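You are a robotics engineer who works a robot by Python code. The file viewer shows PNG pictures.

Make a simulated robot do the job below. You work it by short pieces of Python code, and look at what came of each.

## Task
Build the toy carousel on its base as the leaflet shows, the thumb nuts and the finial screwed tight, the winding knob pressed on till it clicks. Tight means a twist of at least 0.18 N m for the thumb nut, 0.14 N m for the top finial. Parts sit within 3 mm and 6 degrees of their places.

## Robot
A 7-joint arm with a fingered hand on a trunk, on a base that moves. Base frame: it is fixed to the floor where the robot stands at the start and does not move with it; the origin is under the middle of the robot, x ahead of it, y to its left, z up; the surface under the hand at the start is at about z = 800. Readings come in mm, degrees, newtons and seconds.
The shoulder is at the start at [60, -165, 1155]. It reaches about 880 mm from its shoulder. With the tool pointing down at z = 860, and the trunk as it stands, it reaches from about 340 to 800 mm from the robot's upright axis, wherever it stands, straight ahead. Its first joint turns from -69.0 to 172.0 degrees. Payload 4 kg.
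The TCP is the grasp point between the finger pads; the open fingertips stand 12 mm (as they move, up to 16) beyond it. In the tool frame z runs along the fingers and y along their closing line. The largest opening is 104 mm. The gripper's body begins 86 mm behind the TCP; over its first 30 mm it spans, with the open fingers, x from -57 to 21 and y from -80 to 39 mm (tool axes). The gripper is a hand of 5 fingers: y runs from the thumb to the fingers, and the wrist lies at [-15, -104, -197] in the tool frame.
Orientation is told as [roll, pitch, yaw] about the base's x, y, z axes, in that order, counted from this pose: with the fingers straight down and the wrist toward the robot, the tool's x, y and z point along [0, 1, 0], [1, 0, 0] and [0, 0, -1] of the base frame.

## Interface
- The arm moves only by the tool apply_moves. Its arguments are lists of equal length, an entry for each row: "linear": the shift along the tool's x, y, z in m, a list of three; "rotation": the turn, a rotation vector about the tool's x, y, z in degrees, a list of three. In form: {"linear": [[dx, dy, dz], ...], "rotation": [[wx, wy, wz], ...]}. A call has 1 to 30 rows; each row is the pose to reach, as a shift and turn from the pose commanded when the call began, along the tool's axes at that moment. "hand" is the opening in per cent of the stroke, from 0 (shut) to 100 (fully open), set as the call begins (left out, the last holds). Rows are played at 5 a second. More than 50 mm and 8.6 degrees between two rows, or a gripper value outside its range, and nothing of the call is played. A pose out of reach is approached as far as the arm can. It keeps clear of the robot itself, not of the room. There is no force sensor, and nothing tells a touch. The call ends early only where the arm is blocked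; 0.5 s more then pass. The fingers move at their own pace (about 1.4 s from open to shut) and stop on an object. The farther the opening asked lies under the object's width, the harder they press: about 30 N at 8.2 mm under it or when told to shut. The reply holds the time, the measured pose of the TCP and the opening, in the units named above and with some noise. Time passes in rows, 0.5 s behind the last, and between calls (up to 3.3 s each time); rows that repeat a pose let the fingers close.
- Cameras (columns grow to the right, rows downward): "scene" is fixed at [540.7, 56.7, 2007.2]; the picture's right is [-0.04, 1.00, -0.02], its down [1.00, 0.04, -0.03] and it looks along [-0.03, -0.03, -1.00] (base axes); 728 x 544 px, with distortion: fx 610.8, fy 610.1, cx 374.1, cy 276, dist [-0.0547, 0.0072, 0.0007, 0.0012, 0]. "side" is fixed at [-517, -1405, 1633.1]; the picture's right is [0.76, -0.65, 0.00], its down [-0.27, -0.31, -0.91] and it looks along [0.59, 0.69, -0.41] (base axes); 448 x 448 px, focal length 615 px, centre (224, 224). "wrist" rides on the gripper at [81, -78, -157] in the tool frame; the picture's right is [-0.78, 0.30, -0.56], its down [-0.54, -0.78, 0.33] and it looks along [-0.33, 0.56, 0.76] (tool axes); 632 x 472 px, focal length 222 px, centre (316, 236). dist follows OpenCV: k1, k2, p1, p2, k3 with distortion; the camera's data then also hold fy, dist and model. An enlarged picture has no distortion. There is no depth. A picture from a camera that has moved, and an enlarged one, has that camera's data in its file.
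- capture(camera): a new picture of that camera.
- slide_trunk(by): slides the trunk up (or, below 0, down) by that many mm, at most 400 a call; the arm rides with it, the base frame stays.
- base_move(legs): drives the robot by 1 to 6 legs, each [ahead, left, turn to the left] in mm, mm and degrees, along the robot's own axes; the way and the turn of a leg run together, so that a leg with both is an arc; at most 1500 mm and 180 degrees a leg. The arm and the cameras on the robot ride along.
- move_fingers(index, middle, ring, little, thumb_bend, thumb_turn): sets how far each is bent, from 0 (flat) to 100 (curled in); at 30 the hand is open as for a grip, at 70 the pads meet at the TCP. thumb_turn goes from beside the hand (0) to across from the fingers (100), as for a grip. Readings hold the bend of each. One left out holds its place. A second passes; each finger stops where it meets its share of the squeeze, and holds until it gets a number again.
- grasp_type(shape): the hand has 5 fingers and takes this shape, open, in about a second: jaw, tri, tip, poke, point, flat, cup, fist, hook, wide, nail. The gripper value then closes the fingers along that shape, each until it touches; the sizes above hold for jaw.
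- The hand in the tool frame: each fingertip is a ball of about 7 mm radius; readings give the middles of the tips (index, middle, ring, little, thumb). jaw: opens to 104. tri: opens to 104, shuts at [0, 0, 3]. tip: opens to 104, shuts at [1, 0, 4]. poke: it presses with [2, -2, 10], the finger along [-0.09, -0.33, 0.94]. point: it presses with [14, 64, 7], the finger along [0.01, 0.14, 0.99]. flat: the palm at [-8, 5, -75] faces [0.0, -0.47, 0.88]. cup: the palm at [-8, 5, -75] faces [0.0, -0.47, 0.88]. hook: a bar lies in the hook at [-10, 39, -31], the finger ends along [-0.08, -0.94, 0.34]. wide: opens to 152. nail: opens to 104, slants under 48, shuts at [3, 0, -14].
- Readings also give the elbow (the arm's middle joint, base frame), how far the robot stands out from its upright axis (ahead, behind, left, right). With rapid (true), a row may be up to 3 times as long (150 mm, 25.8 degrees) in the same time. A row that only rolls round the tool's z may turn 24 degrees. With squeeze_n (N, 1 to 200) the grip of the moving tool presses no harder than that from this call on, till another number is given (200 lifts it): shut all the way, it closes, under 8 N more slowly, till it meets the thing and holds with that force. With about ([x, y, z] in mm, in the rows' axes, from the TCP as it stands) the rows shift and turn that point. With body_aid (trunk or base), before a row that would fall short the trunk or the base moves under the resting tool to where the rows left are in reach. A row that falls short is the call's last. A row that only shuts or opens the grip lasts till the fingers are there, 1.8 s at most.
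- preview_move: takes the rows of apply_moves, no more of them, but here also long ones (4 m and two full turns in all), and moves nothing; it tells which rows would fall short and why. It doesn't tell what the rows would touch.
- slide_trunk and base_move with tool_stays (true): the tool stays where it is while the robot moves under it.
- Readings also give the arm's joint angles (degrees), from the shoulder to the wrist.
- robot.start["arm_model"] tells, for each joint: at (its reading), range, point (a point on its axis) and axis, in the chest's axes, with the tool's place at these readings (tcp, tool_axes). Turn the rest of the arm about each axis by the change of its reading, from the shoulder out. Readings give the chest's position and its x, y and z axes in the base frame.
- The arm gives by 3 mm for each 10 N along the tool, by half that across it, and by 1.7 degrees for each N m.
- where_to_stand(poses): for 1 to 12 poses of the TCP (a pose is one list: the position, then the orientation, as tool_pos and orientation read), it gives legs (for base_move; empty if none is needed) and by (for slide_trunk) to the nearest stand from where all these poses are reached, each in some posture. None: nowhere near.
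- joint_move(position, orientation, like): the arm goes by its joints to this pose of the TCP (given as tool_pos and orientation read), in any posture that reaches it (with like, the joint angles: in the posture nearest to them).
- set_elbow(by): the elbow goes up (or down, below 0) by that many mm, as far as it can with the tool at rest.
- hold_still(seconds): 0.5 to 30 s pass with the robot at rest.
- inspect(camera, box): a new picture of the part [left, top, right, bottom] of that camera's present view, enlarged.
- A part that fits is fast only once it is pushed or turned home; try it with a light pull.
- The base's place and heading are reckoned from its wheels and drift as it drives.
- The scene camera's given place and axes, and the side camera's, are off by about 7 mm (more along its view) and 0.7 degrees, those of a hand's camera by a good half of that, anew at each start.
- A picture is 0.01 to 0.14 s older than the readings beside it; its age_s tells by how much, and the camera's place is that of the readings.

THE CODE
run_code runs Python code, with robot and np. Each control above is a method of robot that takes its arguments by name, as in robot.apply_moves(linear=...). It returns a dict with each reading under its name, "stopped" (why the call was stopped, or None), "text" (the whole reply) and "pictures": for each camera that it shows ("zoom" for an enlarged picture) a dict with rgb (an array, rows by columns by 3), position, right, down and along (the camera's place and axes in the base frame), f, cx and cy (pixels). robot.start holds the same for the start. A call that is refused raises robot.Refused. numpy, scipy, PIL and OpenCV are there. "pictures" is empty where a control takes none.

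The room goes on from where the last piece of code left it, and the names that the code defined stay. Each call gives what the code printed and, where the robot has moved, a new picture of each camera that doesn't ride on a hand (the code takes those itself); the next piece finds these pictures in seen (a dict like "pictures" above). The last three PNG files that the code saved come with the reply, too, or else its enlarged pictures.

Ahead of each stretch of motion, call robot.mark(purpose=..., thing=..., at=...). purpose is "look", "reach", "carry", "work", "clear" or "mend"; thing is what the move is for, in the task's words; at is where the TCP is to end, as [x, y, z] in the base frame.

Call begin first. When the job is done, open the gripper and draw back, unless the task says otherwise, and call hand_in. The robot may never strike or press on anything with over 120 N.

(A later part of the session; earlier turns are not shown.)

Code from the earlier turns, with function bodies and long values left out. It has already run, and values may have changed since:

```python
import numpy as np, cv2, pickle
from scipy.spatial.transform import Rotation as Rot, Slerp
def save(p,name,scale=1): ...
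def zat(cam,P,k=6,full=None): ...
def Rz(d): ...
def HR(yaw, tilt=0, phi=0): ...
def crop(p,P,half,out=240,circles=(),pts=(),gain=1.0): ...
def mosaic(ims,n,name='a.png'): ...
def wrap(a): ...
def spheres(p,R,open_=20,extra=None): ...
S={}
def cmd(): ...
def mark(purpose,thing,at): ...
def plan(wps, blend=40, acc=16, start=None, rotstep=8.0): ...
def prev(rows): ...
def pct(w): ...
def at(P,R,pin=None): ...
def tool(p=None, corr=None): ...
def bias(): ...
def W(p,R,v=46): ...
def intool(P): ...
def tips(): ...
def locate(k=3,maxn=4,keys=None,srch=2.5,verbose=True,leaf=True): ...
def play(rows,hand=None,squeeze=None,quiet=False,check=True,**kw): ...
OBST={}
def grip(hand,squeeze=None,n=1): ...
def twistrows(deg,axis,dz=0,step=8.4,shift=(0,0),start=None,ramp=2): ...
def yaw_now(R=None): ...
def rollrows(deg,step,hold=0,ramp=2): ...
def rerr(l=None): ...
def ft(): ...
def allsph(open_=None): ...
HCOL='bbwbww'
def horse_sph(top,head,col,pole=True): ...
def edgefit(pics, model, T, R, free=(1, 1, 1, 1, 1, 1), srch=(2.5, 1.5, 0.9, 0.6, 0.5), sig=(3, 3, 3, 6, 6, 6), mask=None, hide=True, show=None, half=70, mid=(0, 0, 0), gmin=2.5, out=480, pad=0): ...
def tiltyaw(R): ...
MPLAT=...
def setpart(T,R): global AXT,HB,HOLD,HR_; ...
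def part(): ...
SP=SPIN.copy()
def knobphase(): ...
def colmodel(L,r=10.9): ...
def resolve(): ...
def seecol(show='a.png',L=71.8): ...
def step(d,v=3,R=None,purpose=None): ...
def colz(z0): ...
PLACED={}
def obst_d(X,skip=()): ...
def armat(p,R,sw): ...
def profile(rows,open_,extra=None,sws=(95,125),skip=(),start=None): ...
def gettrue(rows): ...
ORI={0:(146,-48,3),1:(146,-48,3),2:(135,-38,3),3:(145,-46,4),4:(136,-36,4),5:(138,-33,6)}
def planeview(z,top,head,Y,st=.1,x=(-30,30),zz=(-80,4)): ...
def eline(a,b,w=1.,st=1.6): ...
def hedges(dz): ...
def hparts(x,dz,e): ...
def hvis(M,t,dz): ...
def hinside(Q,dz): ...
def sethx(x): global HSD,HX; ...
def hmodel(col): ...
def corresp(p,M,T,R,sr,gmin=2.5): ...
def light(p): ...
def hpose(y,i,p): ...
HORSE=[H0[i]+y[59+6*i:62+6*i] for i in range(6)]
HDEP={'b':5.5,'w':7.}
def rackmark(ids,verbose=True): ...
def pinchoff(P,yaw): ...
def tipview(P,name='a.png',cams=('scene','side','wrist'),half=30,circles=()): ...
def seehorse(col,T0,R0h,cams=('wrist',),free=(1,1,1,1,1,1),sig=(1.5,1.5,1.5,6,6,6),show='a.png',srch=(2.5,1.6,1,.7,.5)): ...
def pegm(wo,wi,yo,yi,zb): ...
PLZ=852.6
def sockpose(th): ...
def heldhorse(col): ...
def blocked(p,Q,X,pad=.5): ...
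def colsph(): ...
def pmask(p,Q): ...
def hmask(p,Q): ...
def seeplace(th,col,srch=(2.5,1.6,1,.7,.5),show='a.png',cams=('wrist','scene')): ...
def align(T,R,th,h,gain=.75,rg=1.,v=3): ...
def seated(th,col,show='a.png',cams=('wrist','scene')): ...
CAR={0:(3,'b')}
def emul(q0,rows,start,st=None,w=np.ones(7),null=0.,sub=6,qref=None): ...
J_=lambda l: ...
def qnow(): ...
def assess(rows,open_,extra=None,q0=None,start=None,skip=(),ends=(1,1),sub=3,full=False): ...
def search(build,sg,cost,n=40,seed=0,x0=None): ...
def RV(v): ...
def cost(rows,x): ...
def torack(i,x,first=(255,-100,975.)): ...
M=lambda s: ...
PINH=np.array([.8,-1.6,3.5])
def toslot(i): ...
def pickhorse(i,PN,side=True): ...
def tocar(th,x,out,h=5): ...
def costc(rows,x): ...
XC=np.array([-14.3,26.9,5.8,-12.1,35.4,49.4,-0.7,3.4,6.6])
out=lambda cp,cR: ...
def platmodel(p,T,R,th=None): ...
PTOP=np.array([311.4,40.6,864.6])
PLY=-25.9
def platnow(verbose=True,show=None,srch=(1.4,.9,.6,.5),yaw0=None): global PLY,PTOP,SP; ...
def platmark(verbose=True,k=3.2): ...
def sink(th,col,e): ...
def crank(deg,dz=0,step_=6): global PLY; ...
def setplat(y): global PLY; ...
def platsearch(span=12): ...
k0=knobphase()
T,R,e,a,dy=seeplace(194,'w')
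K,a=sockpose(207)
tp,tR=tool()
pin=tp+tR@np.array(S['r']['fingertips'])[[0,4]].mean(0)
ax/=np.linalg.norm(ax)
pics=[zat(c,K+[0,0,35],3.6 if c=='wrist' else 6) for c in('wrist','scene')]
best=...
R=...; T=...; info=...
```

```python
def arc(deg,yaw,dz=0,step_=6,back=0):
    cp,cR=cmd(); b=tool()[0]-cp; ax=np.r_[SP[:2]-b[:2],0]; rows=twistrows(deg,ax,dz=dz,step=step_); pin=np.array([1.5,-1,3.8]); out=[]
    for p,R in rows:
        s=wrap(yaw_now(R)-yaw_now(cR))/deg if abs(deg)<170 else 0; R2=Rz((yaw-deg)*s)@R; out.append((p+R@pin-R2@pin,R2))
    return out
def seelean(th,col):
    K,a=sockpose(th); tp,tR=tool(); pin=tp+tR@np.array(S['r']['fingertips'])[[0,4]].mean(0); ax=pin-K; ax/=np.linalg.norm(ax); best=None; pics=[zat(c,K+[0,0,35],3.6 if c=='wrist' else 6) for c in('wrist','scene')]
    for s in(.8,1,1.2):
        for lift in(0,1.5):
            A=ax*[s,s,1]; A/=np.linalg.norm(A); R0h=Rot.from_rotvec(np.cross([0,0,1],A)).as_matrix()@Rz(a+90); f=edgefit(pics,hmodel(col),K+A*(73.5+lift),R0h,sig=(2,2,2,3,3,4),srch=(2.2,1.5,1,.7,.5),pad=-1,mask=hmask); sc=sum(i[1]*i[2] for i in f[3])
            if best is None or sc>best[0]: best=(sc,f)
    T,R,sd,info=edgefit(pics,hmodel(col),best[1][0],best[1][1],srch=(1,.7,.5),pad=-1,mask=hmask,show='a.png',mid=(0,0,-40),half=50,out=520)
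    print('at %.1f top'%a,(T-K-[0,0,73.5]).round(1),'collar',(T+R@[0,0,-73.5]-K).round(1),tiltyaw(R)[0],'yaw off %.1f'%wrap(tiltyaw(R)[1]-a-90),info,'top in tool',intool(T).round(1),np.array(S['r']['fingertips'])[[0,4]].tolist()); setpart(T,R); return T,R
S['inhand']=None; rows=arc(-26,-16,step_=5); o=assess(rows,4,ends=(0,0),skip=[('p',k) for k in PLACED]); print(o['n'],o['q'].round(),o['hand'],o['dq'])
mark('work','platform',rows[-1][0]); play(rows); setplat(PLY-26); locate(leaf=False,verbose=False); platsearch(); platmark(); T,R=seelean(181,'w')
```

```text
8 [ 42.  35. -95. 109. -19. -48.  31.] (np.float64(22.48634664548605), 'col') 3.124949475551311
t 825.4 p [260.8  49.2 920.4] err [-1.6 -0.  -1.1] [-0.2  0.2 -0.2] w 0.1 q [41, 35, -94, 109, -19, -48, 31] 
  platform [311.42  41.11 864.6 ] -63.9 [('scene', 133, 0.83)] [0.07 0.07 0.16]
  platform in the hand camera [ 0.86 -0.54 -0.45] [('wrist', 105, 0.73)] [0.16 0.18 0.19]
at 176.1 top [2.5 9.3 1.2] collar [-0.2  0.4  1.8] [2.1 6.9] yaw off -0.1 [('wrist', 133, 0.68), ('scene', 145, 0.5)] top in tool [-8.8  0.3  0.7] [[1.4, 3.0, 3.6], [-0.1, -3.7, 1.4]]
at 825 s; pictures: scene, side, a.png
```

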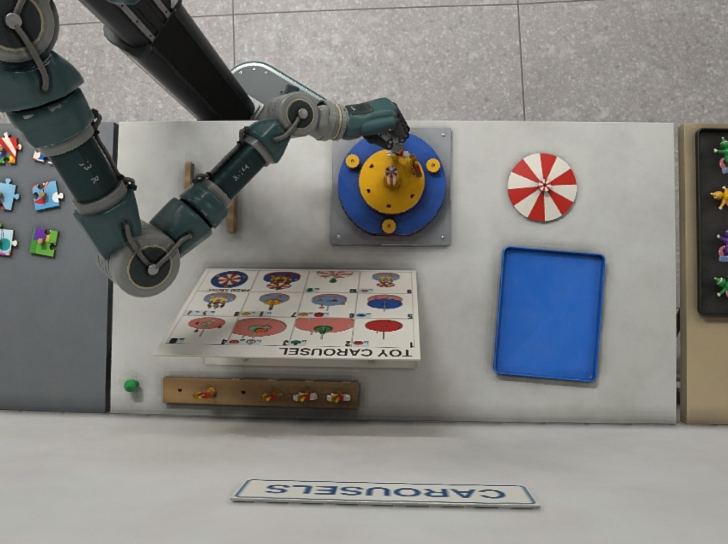

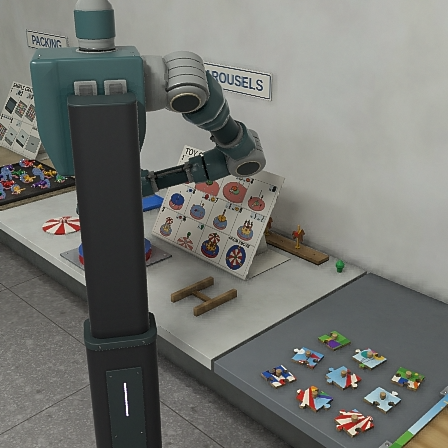

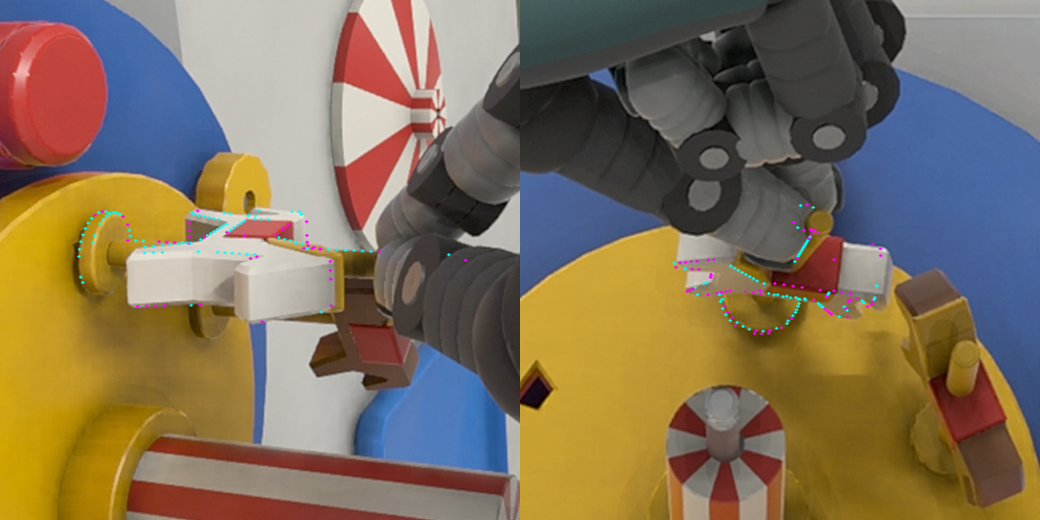

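```python
rows=arc(-21,-14,step_=5); mark('work','platform',rows[-1][0]); play(rows); setplat(PLY-21); locate(leaf=False,verbose=False); platsearch(); 
rows=arc(13,4,step_=4); mark('clear','horse',rows[-1][0]); play(rows); locate(leaf=False,verbose=False); platsearch(6); platmark(); T,R=seated(155,'w'); print(ft(),intool(T).round(1))
```

```text
t 827.1 p [269.6  66.9 920.6] err [ 1.   0.2 -0.9] [-0.   0.2  0.1] w 0.1 q [38, 28, -89, 106, -20, -61, 34] 
  platform [311.76  41.09 864.6 ] -85.3 [('scene', 133, 0.86)] [0.07 0.07 0.15]
t 828.9 p [264.3  57.4 921.9] err [0.2 0.9 0.4] [-0.  -0.  -0.2] w 0.1 q [38, 31, -90, 108, -20, -58, 33] 
  platform [311.62  41.11 864.6 ] -84.9 [('scene', 140, 0.85)] [0.06 0.06 0.13]
  platform in the hand camera [ 0.03 -0.7  -0.91] [('wrist', 107, 0.82)] [0.18 0.15 0.18]
horse at 155: top [3.9 1.8 0.2] collar [0.2 0.2 0.3] tilt [2.9 1.2] yaw 0.4 [('wrist', 100, 0.75), ('scene', 174, 0.76)]
[[1.4, 3.0, 3.6], [-8.5, -2.6, -55.7], [-0.1, -3.7, 1.4]] [-10.4   1.2   3.3]
at 829 s; pictures: scene, side, a.png
```

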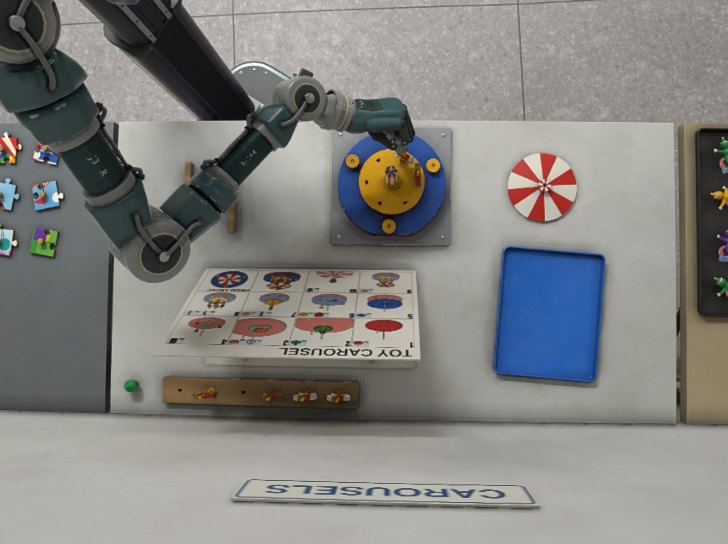

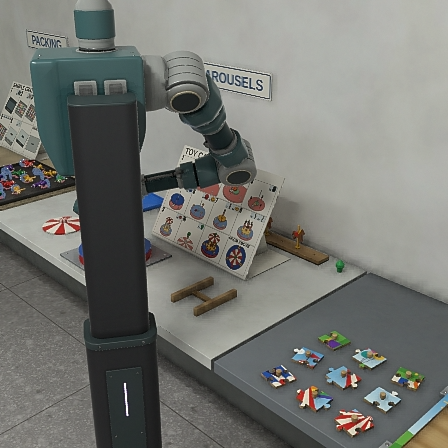

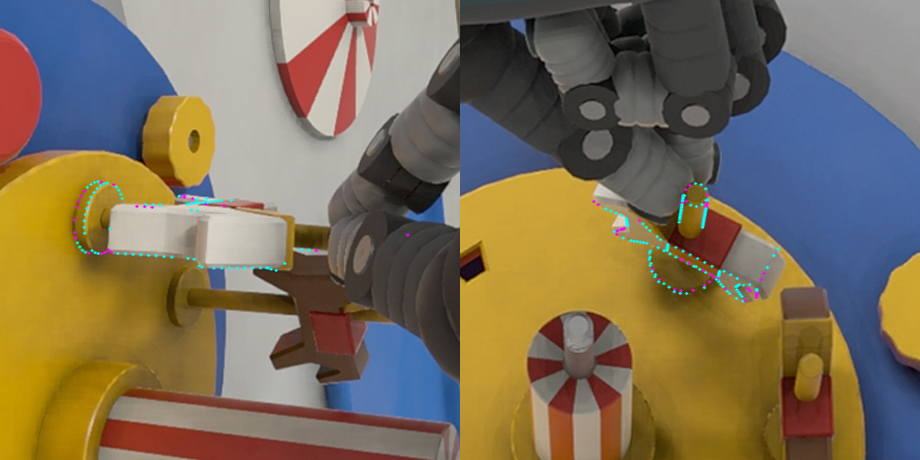

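```python
def torack(i,x,first=(255,-100,975.),up=(0,0,24)):
    cp,cR=cmd(); R=HR(*ORI[i]); PN=HORSE[i]-[0,0,HDEP[HCOL[i]]]; g_=W(at(PN,R,PINH),R); sl=Slerp([0,1],Rot.from_matrix([cR,R])); M=lambda s:sl(s).as_matrix(); G=g_[0]
    w=[(cp+up,cR,16),(np.array(first)+[x[11],0,x[12]],RV(x[8:11])@M(.3),46),(np.array([450+x[0],-415,955+x[1]]),RV(x[2:5])@M(.7),46),(np.array([G[0]-28+x[5],-388,G[2]+52+x[6]]),R,46)]
    w+=[(G+[-3+x[7],-12,36+x[6]*.5],R,36),(G+[0,0,12],R,18),(G,R,8)]
    rows=plan(w,blend=[12,70,110,50,16,6],acc=14); return rows+[rows[-1]]
def costr(rows,x):
    o=assess(rows,20,ends=(2,4)); q=o['q']; return o['n']+.02*np.abs(x[2:5]).sum()+.02*np.abs(x[8:11]).sum()+2*max(0,14-o['hand'][0])+2*max(0,18-o['arm'])+max(0,15-o['m'])+.7*max(0,o['dq']-14)+30*(q[5]<0)
ORI[1]=(142,-49,0); S['bias']=(np.array([-.4,-.6,1.1]),np.eye(3)); x0_=np.zeros(13); x0_[8:11]=[0,0,55]; x0_[2:5]=[0,26,36]; up=Rz(245)@[7,0,22]
rows=search(lambda x:torack(1,x,up=up),[10,8,5,6,8,0,0,0,5,5,6,12,5],costr,n=35,x0=x0_); o=assess(rows,20,ends=(2,4),full=True); print(prev(rows))
```

```text
search cost 31.3 [-10.2  -1.8  -5.2  24.5  22.5   0.    0.    0.    2.7  12.8  46.5  21.8  -3.4]
p2:7/99 p2:15/99 col:29/99 col:42/99 col:59/99 col:78/99 col:96/99 studR:114/99 studR:125/99 deck:145/99 stand:135/99 stand:126/99 stand:124/99 stand:121/99 stand:119/99 leaf:115/99 leaf:100/99 leaf:87/99 leaf:67/99 leaf:50/99 leaf:52/83 leaf:63/62 wall:52/41 h1:36/30 h1:22/24 h1:11/21 h1:5/21 h1:1/21 h1:1/21
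n 29 arm 21 margin 22 dq 13 q [14, 75, -73, 54, 21, 57, -20] elbow [ 544. -518. 1283.] miss 3
every row is in reach
at 829 s; pictures: scene, side
```

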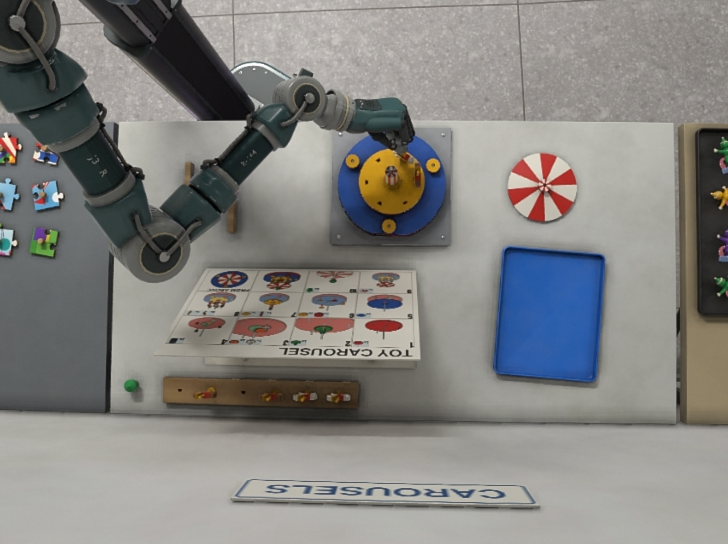

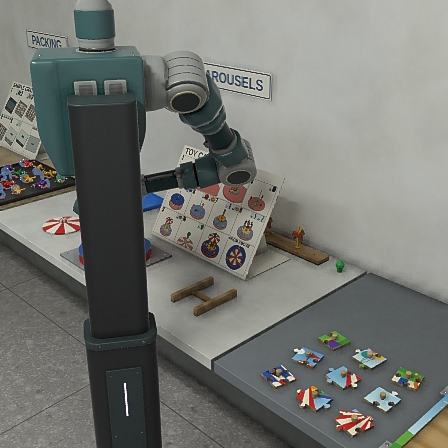

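```python
i=1; PN=HORSE[i]-[0,0,HDEP['b']]; mark('reach','horse',rows[-1][0]); play(rows,hand=pct(20)); locate(leaf=False,verbose=False); rackmark([1,3]); print('pinch off (along closing, across, z)',pinchoff(PN,ORI[i][0]).round(1),{k:round(v) for k,v in obst_d(allsph()).items() if v<60}); tipview(PN,'b.png')
def checkcar(show='a.png'):
    platnow(); setplat(PLY); z=zat('scene',PTOP+[0,0,20],6)
    for k,(j,c) in CAR.items():
        a=PLY+60*j; K=np.r_[PTOP[:2]+48*np.array([np.cos(np.radians(a)),np.sin(np.radians(a))]),PLZ]
        T,R,sd,info=edgefit([z],hmodel(c),K+[0,0,73.5],Rz(a+90),free=(1,1,0,1,1,1),sig=(1.5,1.5,1.5,3,3,4),srch=(2.2,1.5,1,.7,.5),mask=lambda p,Q:~blocked(p,Q,colsph(),0))
        print('  horse',k,c,'at %.0f: top'%(a%360),(T-K-[0,0,73.5]).round(1)[:2],'collar',(T+R@[0,0,-73.5]-K).round(1)[:2],'tilt',tiltyaw(R)[0],'yaw %.1f'%wrap(tiltyaw(R)[1]-a-90),info)
    if show: save(crop(z,PTOP+[0,0,20],85,700,gain=1.2),show)
checkcar()
```

```text
t 835.5 p [ 739.7 -294.3  886. ] err [ 2.  -1.7  0.6] [ 0.1  0.  -0.3] w 18.4 q [13, 76, -73, 56, 21, 56, -21] 
  rack seen [(1, [0.6, 0.0, -1.8], (258, 0.83)), (3, [0.5, 0.0, -1.7], (108, 0.79))] err [ 0.4 -2.1  2. ]
pinch off (along closing, across, z) [-1.6  0.7  0.9] {'wall': 19, 'h1': 2}
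  platform [311.62  41.08 864.6 ] -85.1 [('scene', 144, 0.87)] [0.06 0.06 0.15]
  horse 0 b at 95: top [-0.8 -0. ] collar [-1.   0.2] tilt [ 0.1 -0.2] yaw 0.2 [('scene', 228, 0.7)]
  horse 2 w at 155: top [0.1 0.1] collar [ 0.2 -0. ] tilt [-0.   0.1] yaw 0.9 [('scene', 239, 0.77)]
at 836 s; pictures: scene, side, b.png, a.png
```

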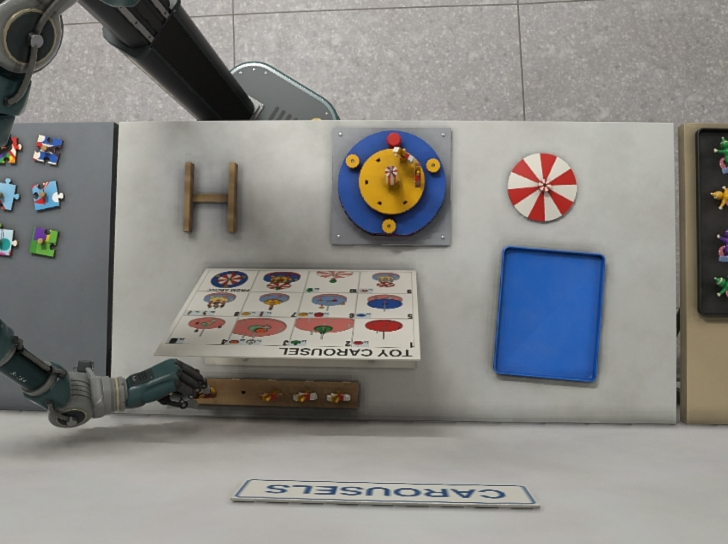

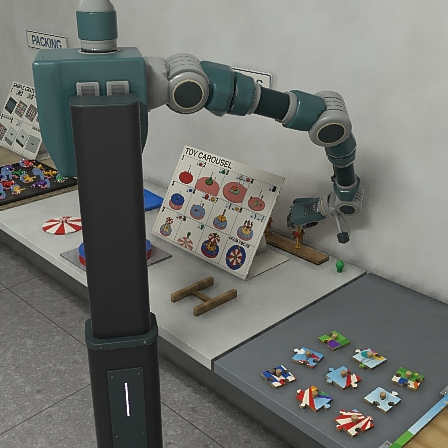

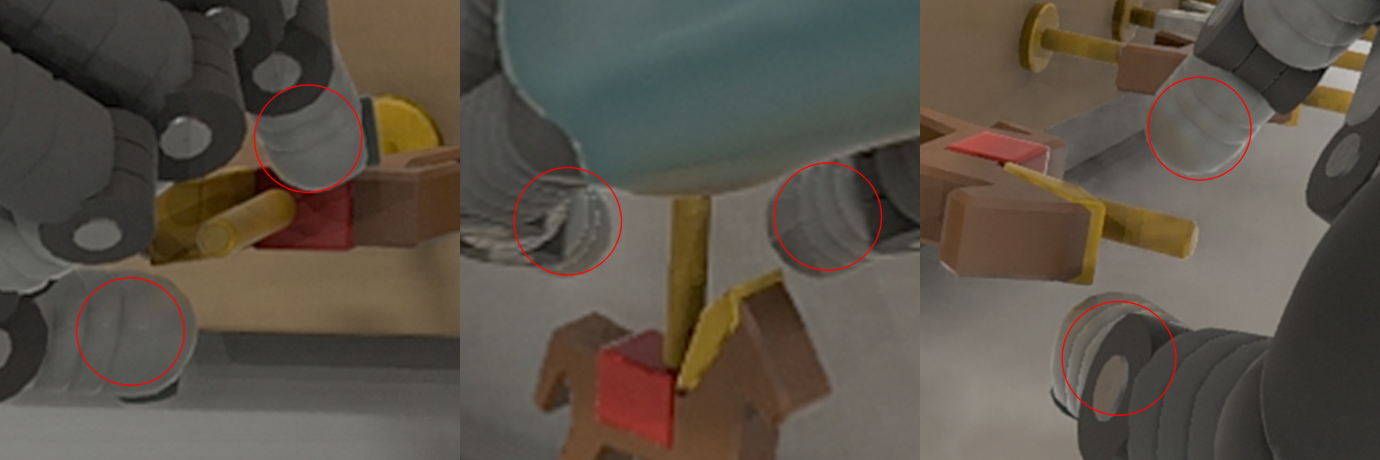

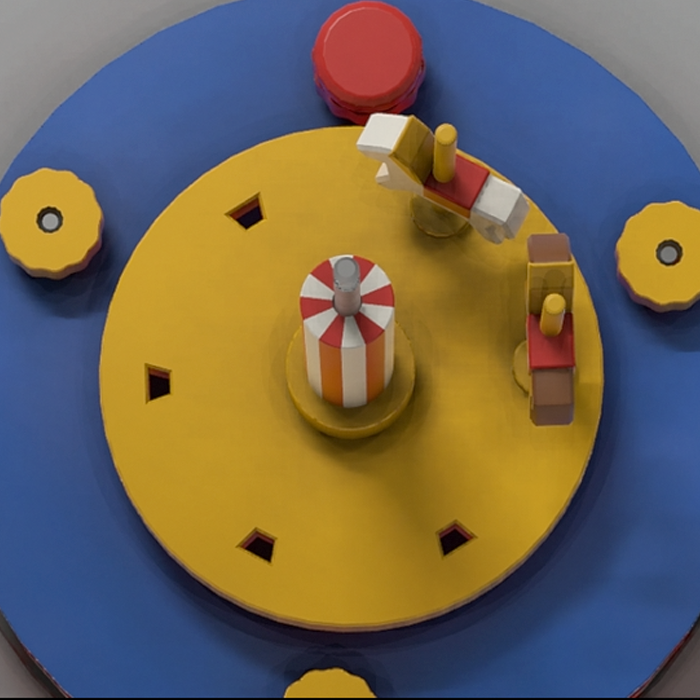

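```python
pickhorse(1,PN)
EX=heldhorse('b'); S['bias']=(np.array([0,.3,1.6]),bias()[1]); out=lambda cp,cR:[(cp+[-8,-16,22],cR,30)]
rows=search(lambda x:tocar(215,x,out),[20,10,3,3,10,25,3,3,10],costc,n=30,x0=XC); o=assess(rows,4,EX,ends=(0,4),full=True); print(prev(rows))
```

```text
gripped [-0.4  0.   0.2] (array([-0.6,  0.3]), -85.1) [('wrist', 239, 0.82), ('side', 246, 0.74), ('scene', 124, 0.79)] [[2.4, 6.1, 3.9], [0.0, -10.2, 2.7]] pole off the pinch [-0.6  0.8  0.7] depth 5.1
lifted [-1.4 -0.7 23.1] slid [-0.5 -0.6  2.3] (array([-2.8,  0.7]), -85.5) [('wrist', 199, 0.61), ('side', 247, 0.72), ('scene', 120, 0.64)] [[2.4, 6.1, 3.9], [0.0, -10.2, 2.7]]
search cost 28.7 [-28.4  28.4   3.4  -1.8  -0.2  57.2   4.4   7.4  -6.4]
table:32/24 wall:41/30 wall:47/36 wall:57/46 leaf:69/73 leaf:65/99 leaf:68/99 leaf:66/99 leaf:80/99 stand:86/99 stand:71/99 stand:68/99 stand:65/99 stand:63/99 stand:77/99 table:78/99 table:76/99 deck:58/99 deck:45/99 plat:39/99 plat:26/99 plat:21/99 plat:19/99 plat:14/99 plat:8/99 plat:3/99 plat:3/99 plat:3/99
n 28 arm 25 margin 23 dq 9 q [37, 49, -84, 111, 42, -12, -57] elbow [ 533. -385. 1196.] miss 7
every row is in reach
at 839 s; pictures: scene, side, b.png, a.png
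```

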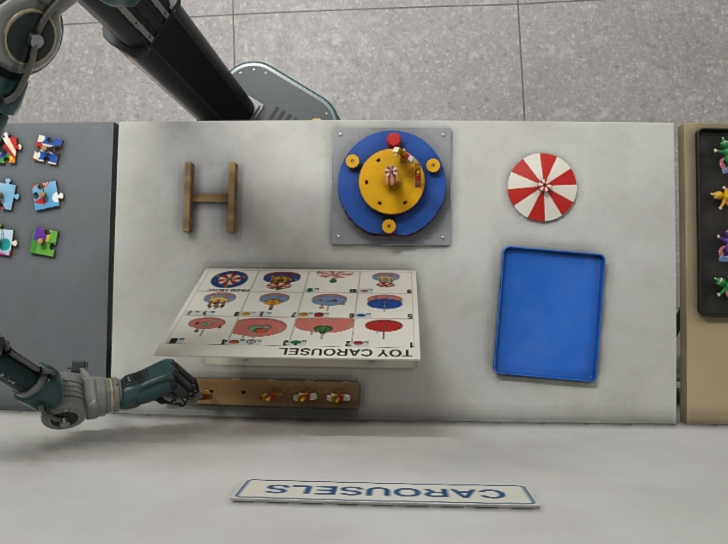

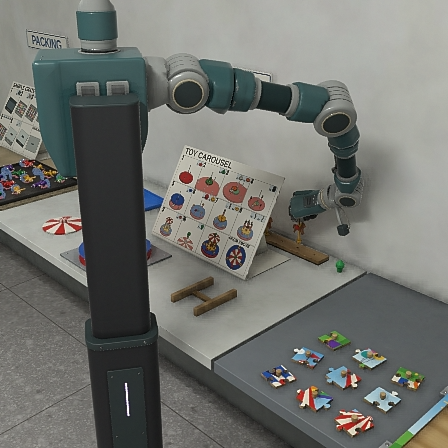

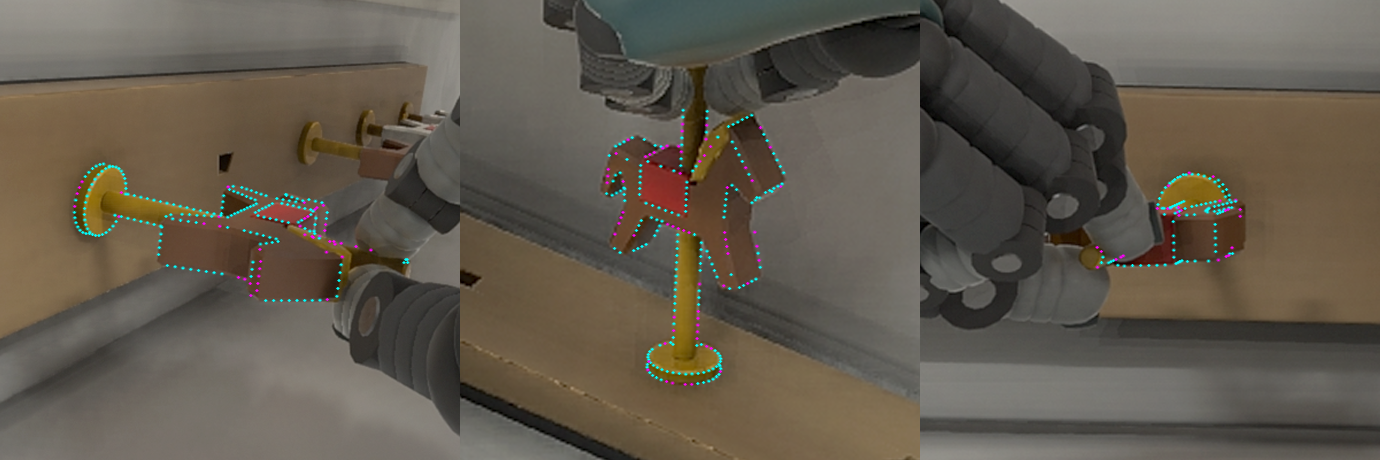

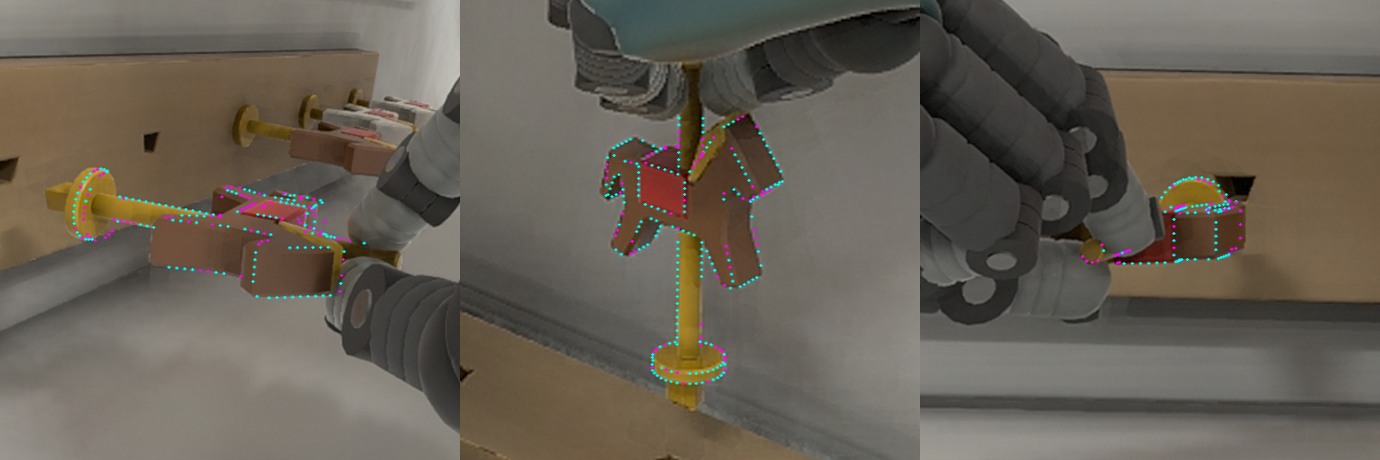

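```python
mark('carry','horse',rows[-1][0]); play(rows); T,R,e,a,dy=seeplace(215,'b',srch=(5,4,3,2,1.3,.8,.5))
if np.linalg.norm(e[:2])<6 and abs(dy)<10: align(T,R,215,2.5); T,R,e,a,dy=seeplace(215,'b')
```

```text
t 844.4 p [270.5  13.9 935.1] err [-0.2  2.5 -0.8] [ 0.1  0.2 -0.1] w 2.0 q [38, 49, -85, 110, 42, -11, -58] 
peg-socket [2.23 0.63 4.42] (wrist only [2.2 0.9 4.3] ) top [-2.7  0.2 12.8] tilt [-3.4 -0.3] yaw off -1.8 slid [-0.6 -1.  -0. ] [('wrist', 243, 0.79), ('scene', 166, 0.57)] plat -84.9 [311.6  41.1] err [-1.9  1.3  0.9] [[2.4, 6.1, 3.9], [0.1, -8.9, 2.5]]
peg-socket [ 0.36 -2.73  1.72] (wrist only [ 0.3 -2.7  1.7] ) top [-0.2 -2.7 10.2] tilt [-0.4  0. ] yaw off -0.2 slid [ 0.  -0.1 -0. ] [('wrist', 236, 0.8), ('scene', 125, 0.61)] plat -84.9 [311.6  41.1] err [-1.4 -1.4  0.1] [[2.4, 6.1, 3.9], [0.1, -8.9, 2.5]]
at 846 s; pictures: scene, side, a.png
```

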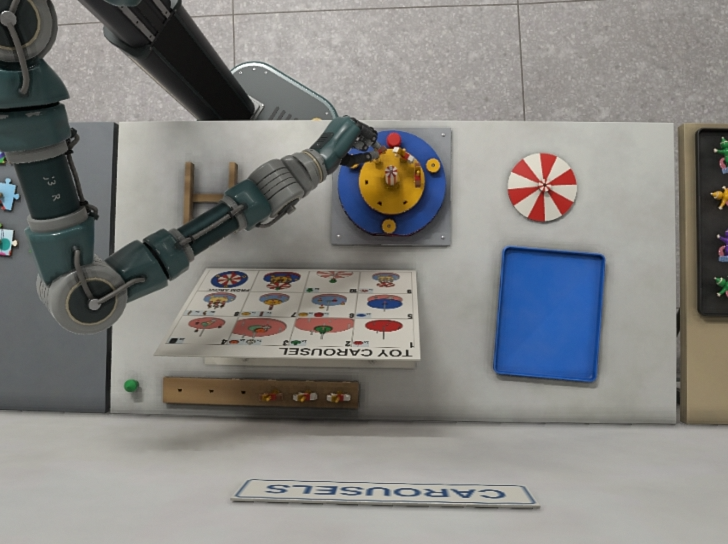

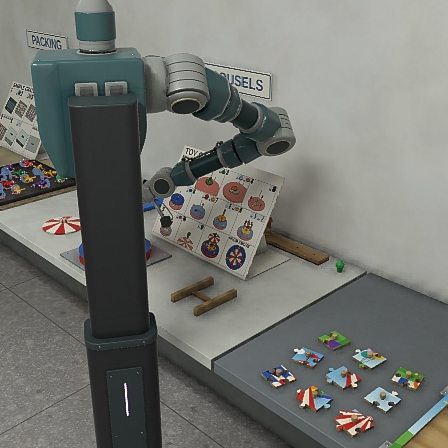

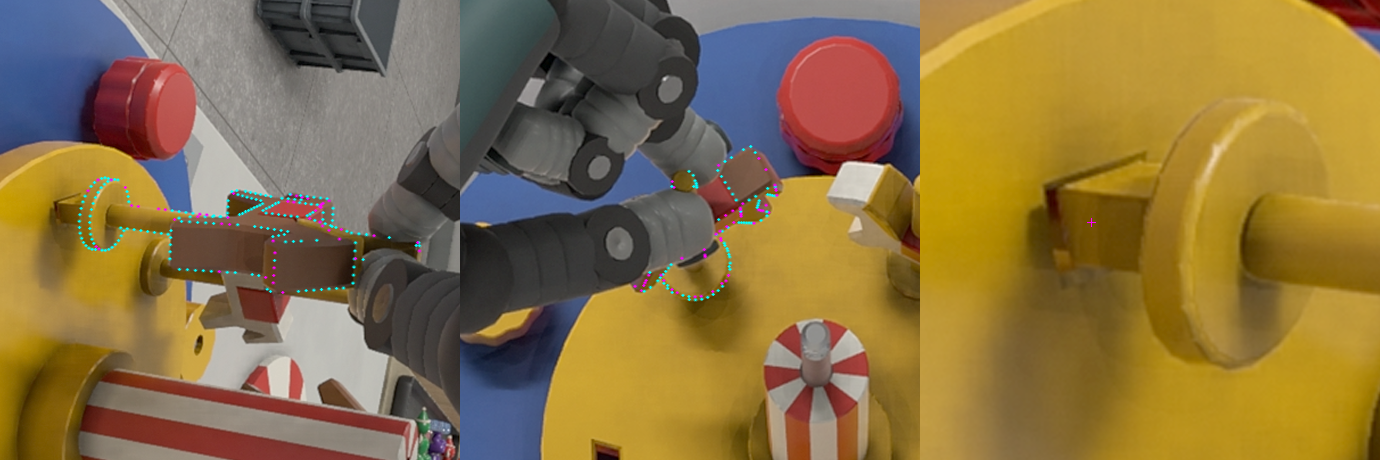

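```python
step(np.r_[-e[:2]*.55,.2],2,purpose='carry'); T,R,e,a,dy=seeplace(215,'b')
if np.linalg.norm(e[:2])<.9: T,R,e,a,dy=sink(215,'b',e)
```

```text
peg-socket [-0.28  0.05  2.24] (wrist only [-0.2 -0.1  2.3] ) top [-1.1 -0.  10.7] tilt [-0.6 -0.1] yaw off -0.2 slid [-0.1  0.3 -0.1] [('wrist', 237, 0.8), ('scene', 131, 0.61)] plat -84.9 [311.6  41.1] err [-2.1 -0.5  0.5] [[2.4, 6.1, 3.9], [0.1, -8.9, 2.5]]
peg-socket [-0.42  0.15 -3.2 ] (wrist only [-0.4  0.3 -3.3] ) top [-0.9 -0.3  5.3] tilt [-0.3 -0.3] yaw off 0.6 slid [ 0.6 -0.3  0.1] [('wrist', 240, 0.78), ('scene', 131, 0.64)] plat -84.9 [311.6  41.1] err [-2.6 -0.4  0.4] [[0.5, 5.8, 3.6], [0.6, -10.3, 2.0]]
peg-socket [ 0.38 -0.74 -8.31] (wrist only [-0.1  0.6 -9. ] ) top [0.3 0.5 0.2] tilt [-0.1  0.9] yaw off 0.6 slid [ 0.1 -0.5  0.9] [('wrist', 234, 0.72), ('scene', 111, 0.5)] plat -84.8 [311.6  41.1] err [-1.8  0.7  0.3] [[0.5, 5.8, 3.6], [0.6, -10.3, 2.0]]
at 849 s; pictures: scene, side, a.png
```

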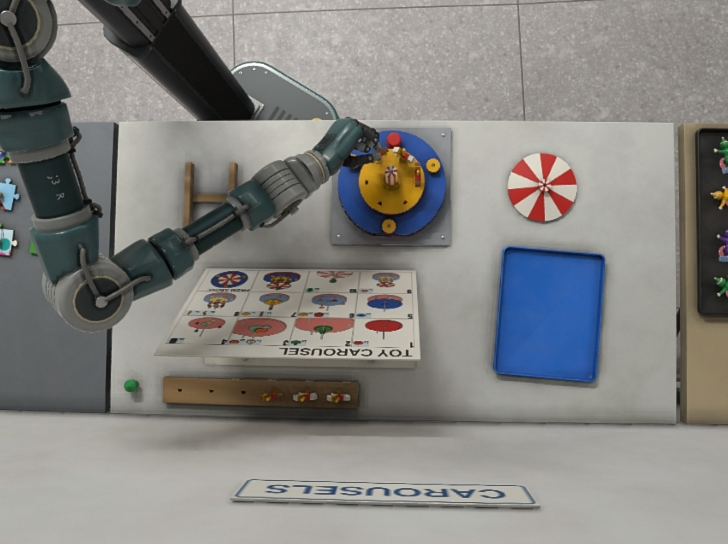

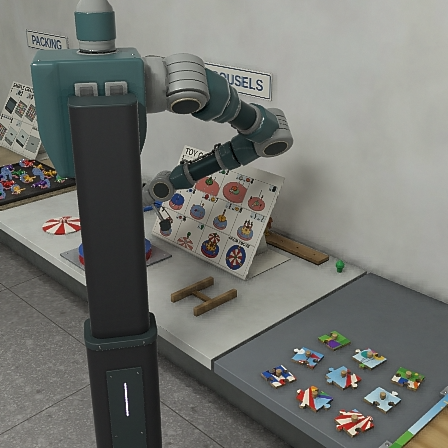

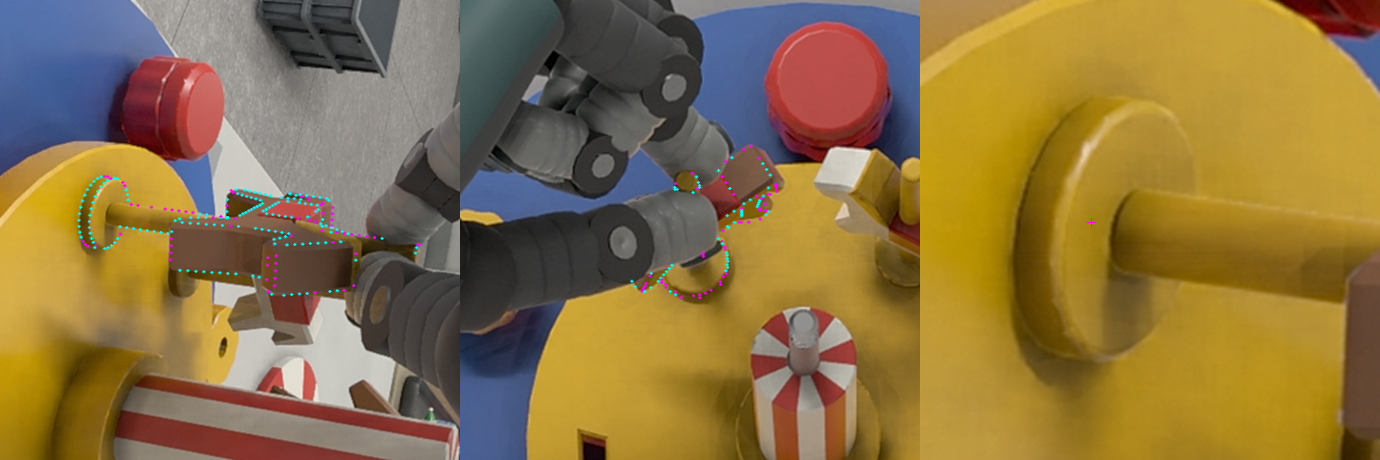

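```python
mark('clear','horse',cmd()[0]); grip(pct(20)); S['inhand']=None; locate(leaf=False,verbose=False); platnow(); platmark(); T,R=seated(215,'b'); CAR[1]=(5,'b'); setplat(PLY)
TIPC=np.array([.7,-.4,2.6])
def pushpose(th,off,h,tilt=-38,r=50): 
    R=HR(138+th+177.6+off,tilt,-3); P=np.r_[PTOP[:2]+r*np.array([np.cos(np.radians(th)),np.sin(np.radians(th))]),PLZ+h]; return W(at(P,R,TIPC),R)
S['bias']=(np.array([-1.2,0,.6]),np.eye(3)); OB0={k:OBST.pop(k) for k in('plat',)}
for off in(0,-15,-30):
    p,R_,_=pushpose(275,off,8); d=obst_d(spheres(p,R_,-6)); print(off,{k:round(v) for k,v in d.items() if v<40})
cp,cR=cmd(); g_=pushpose(275,-15,15); sl=Slerp([0,1],Rot.from_matrix([cR,g_[1]]))
rows=plan([(cp+[0,0,20],cR,16),(g_[0]+[2,-8,68],sl(.8).as_matrix(),30),(g_[0]+[0,-2,30],g_[1],24),(g_[0],g_[1],10)],blend=[10,22,12],acc=12); rows+=[rows[-1]]; o=assess(rows,8,ends=(2,0),full=True); print(prev(rows))
```

```text
t 851.0 p [271.1  14.2 922.1] err [-1.8  1.5 -0.9] [-0.1 -0.2 -0.2] w 20.4 q [48, 48, -99, 106, 50, -1, -59] 
  platform [311.66  41.11 864.6 ] -84.7 [('scene', 120, 0.85)] [0.07 0.07 0.15]
  platform in the hand camera [ 1.14 -0.15 -0.82] [('wrist', 125, 0.82)] [0.08 0.2  0.15]
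horse at 215: top [0.3 0.1 0.4] collar [ 0.3 -0.1  0.4] tilt [0.  0.1] yaw -1.2 [('wrist', 247, 0.79), ('scene', 146, 0.65)]
0 {'spin': 31, 'studR': 28, 'deck': 17, 'phub': 21, 'col': 23, 'leaf': 25, 'p1': 14}
-15 {'spin': 30, 'studR': 26, 'deck': 17, 'phub': 22, 'col': 22, 'leaf': 40, 'p1': 9}
-30 {'spin': 30, 'studR': 23, 'deck': 17, 'phub': 23, 'col': 22, 'p1': 3}
p1:0/99 p1:8/99 p1:7/99 p1:13/99 p1:19/99 p1:26/99 p1:25/99 p1:17/99 p1:18/92 p1:19/87 p1:14/83 p1:10/79 p1:10/79
n 13 arm 80 margin 0 dq 25 q [80, 24, -146, 75, 5, 47, -12] elbow [ 510. -184. 1308.] miss 2
every row is in reach
at 851 s; pictures: scene, side, a.png
```

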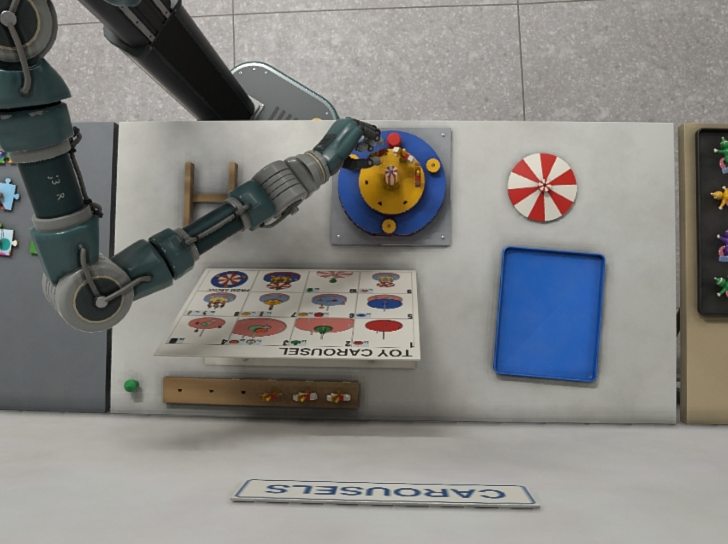

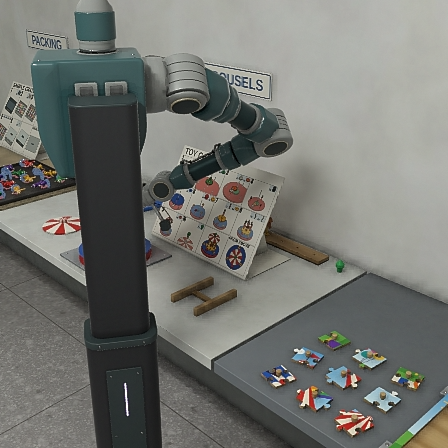

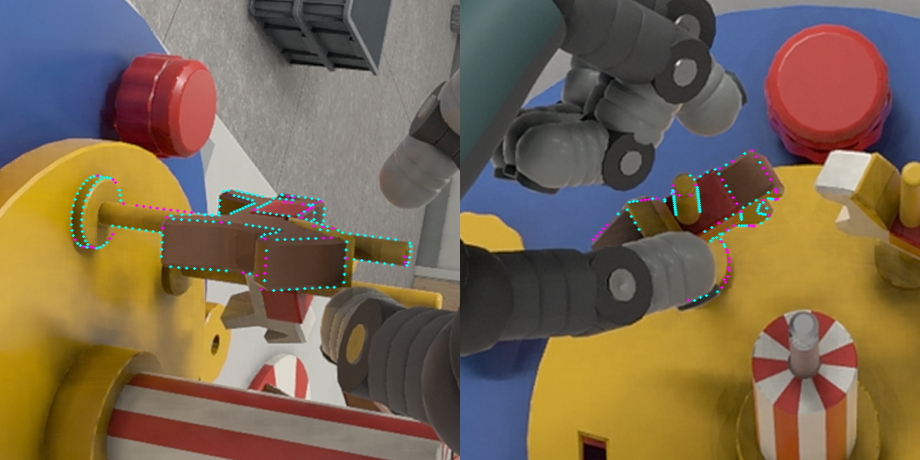

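```python
TH0=284
def pushrows(th0,deg,off0,off1,h,tilt=-34,st=7):
    A=rollrows(deg,st); return [pushpose(th0+a_,off0+(off1-off0)*a_/deg,h,tilt)[:2] for a_ in A]
for tl in(-28,-34,-40):
    p,R_,_=pushpose(TH0,-14,8,tl); d=obst_d(spheres(p,R_,-6)); print(tl,{k:round(v) for k,v in d.items() if v<45})
g_=pushpose(TH0,-14,14,-34); sl=Slerp([0,1],Rot.from_matrix([cR,g_[1]]))
def b1(x):
    r=plan([(cp+[0,0,22],RV(x[3:6]*.25)@cR,16),(g_[0]+[2,-8,72],RV(x[:3])@sl(.8).as_matrix(),30),(g_[0]+[0,-2,30],g_[1],24),(g_[0],g_[1],10)],blend=[10,22,12],acc=12); return r+[r[-1]]
def c1(rows,x):
    o=assess(rows,8,ends=(3,0)); return o['n']+.03*np.abs(x).sum()+2*max(0,12-o['hand'][0])+max(0,15-o['m'])+.5*max(0,o['dq']-18)
rows=search(b1,[8,8,6,10,10,5],c1,n=50); o=assess(rows,8,ends=(2,0),full=True); r2=pushrows(TH0,-120,-14,0,7); Q=emul(o['q'],r2,rows[-1]); print(Q[::3].round().astype(int).tolist())
```

```text
-28 {'spin': 22, 'studR': 34, 'deck': 18, 'phub': 22, 'col': 14, 'p1': 5}
-34 {'spin': 27, 'studR': 34, 'deck': 18, 'phub': 22, 'col': 19, 'leaf': 31, 'p1': 11}
-40 {'spin': 32, 'studR': 34, 'deck': 17, 'phub': 22, 'col': 24, 'leaf': 17, 'p1': 17}
search cost 29.4 [  8.9  -1.3 -16.3  -1.5   2.4  15.3]
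p1:1/99 p1:9/99 p1:13/99 p1:23/99 p1:31/99 p1:30/99 p1:26/99 p1:24/99 col:24/93 col:20/88 p1:17/83 p1:14/79 p1:14/79
n 13 arm 79 margin 0 dq 17 q [80, 20, -146, 68, -3, 56, -7] elbow [ 492. -164. 1307.] miss 2
[[79, 20, -146, 68, -3, 54, -7], [79, 26, -143, 79, 3, 38, -4], [75, 32, -136, 89, 10, 20, -4], [63, 38, -120, 97, 15, 1, -6], [44, 40, -97, 101, 8, -19, -2], [30, 34, -82, 101, -5, -35, 8], [24, 27, -75, 99, -14, -49, 17]]
at 851 s; pictures: none, as the robot has not moved
```

```python
g_=pushpose(TH0,-14,14,-36); sl=Slerp([0,1],Rot.from_matrix([cR,g_[1]])); rows=b1(np.array([8.9,-1.3,-16.3,-1.5,2.4,12])); o=assess(rows,8,ends=(2,0),full=True)
mark('reach','platform',g_[0]); play(rows[:3],quiet=True); play(rows[3:],hand=4,squeeze=8); locate(leaf=False,verbose=False); platnow(); platmark(); print(rerr()[0],S['r']['elbow'],'tips over the plate',(tips()[[0,4]]-np.r_[PTOP[:2],PLZ]).round(1).tolist(),{k:round(v) for k,v in obst_d(allsph()).items() if v<45})
tipview(tips()[[0,4]].mean(0),cams=('wrist','scene'),half=45)
```

```text
p1:1/99 p1:9/99 p1:12/99 p1:23/99 p1:31/99 p1:30/99 p1:26/99 p1:24/96 p1:25/88 col:22/83 p1:19/78 p1:16/74 p1:16/74
n 13 arm 74 margin 0 dq 18 q [79, 20, -146, 68, -2, 56, -10] elbow [ 494. -167. 1304.] miss 2
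t 855.2 p [326.8  -8.4 867.9] err [ 1.3 -0.1 -0.6] [-0.  -0.2 -0.1] w 3.8 q [76, 24, -138, 68, -12, 57, -4] 
  platform [311.66  41.12 864.6 ] -84.8 [('scene', 78, 0.92)] [0.08 0.1  0.23]
  platform in the hand camera [ 0.25 -0.91  0.13] [('wrist', 92, 0.79)] [0.25 0.18 0.19]
[-0.8 -1.2  0.4] [494.9, -173.9, 1291.2] tips over the plate [[5.6, -56.3, 12.4], [18.8, -42.2, 13.2]] {'spin': 29, 'studR': 32, 'deck': 24, 'phub': 21, 'col': 21, 'leaf': 31, 'p1': 17}
at 855 s; pictures: scene, side, a.png
```

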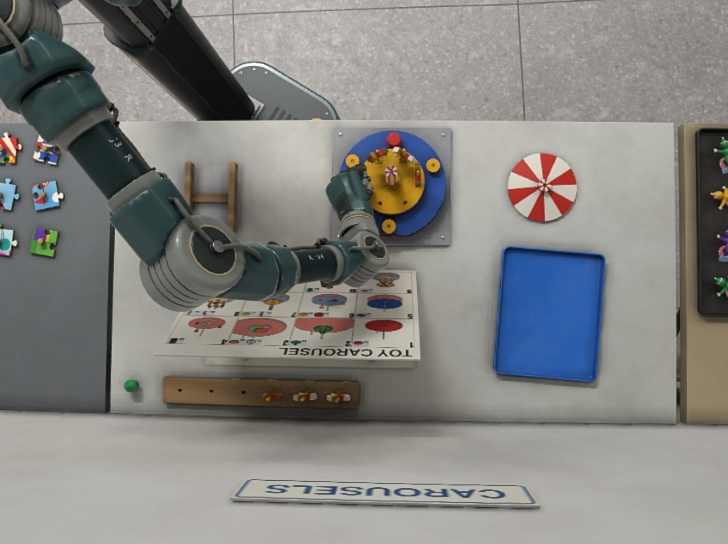

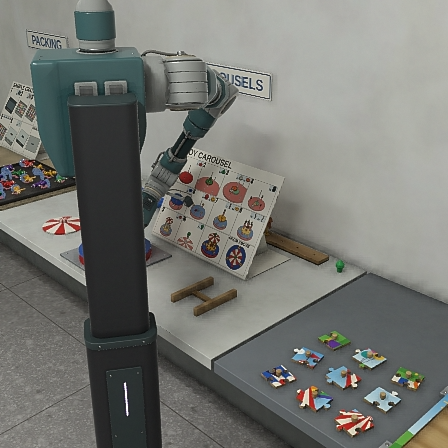

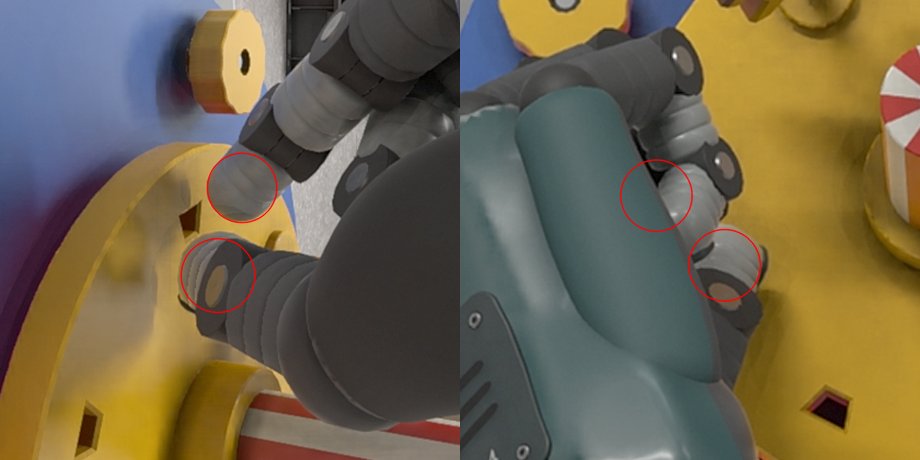

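```python
def pushpose(th,off,h,tilt=-36,r=48,phi=2): 
    R=HR(138+th+177.6+off,tilt,phi); P=np.r_[PTOP[:2]+r*np.array([np.cos(np.radians(th)),np.sin(np.radians(th))]),PLZ+h]; return W(at(P,R,TIPC),R)
S['bias']=(np.array([-.8,-.6,.3]),np.eye(3)); g_=pushpose(TH0,-14,6.2); r1=plan([(g_[0],g_[1],4)],acc=3); r2=pushrows(TH0,-40,-14,-9,6.2,-36,6); rows=r1+r2
PL0=dict(PLACED); PLACED.clear(); o=assess(rows,2,ends=(0,0),full=True); PLACED.update(PL0)
mark('work','platform',rows[-1][0]); play(rows); y0=PLY; setplat(PLY-36); locate(leaf=False,verbose=False); platsearch(); platmark(); print('turned',round(PLY-y0,1),rerr()[0],'tips over the plate',(tips()[[0,4]]-np.r_[PTOP[:2],PLZ]).round(1).tolist(),{k:round(v) for k,v in obst_d(allsph()).items() if v<35})
mosaic([crop(zat(c,PTOP,3.2 if c=='wrist' else 6),PTOP+[0,0,10],85,600,gain=1.2) for c in('wrist','scene')],2)
```

```text
phub:20/75 phub:19/78 deck:17/81 deck:15/83 deck:15/84 deck:15/88 deck:15/95 studR:15/99 studR:13/99 studR:11/99 studR:11/99 studR:11/99 studR:12/99
n 13 arm 76 margin 9 dq 5 q [71, 36, -130, 93, -2, 12, 3] elbow [ 540. -248. 1279.] miss 3
t 858.3 p [290.8  -1.7 862.1] err [-0.4  0.7  1.1] [-0.   0.3 -0.3] w 4.9 q [69, 37, -126, 93, -15, 13, 15] 
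  platform [311.42  41.19 864.6 ] -135.2 [('scene', 72, 0.94)] [0.09 0.09 0.44]
  platform in the hand camera [-1.5  -0.9  -0.64] [('wrist', 45, 0.31)] [0.26 0.48 0.36]
turned -50.4 [-1.6 -0.4  1.4] tips over the plate [[-30.9, -44.0, 5.3], [-11.9, -40.9, 7.4]] {'spin': 29, 'studR': 13, 'deck': 17, 'phub': 17, 'col': 21, 'p1': 19}
at 860 s; pictures: scene, side, a.png
```

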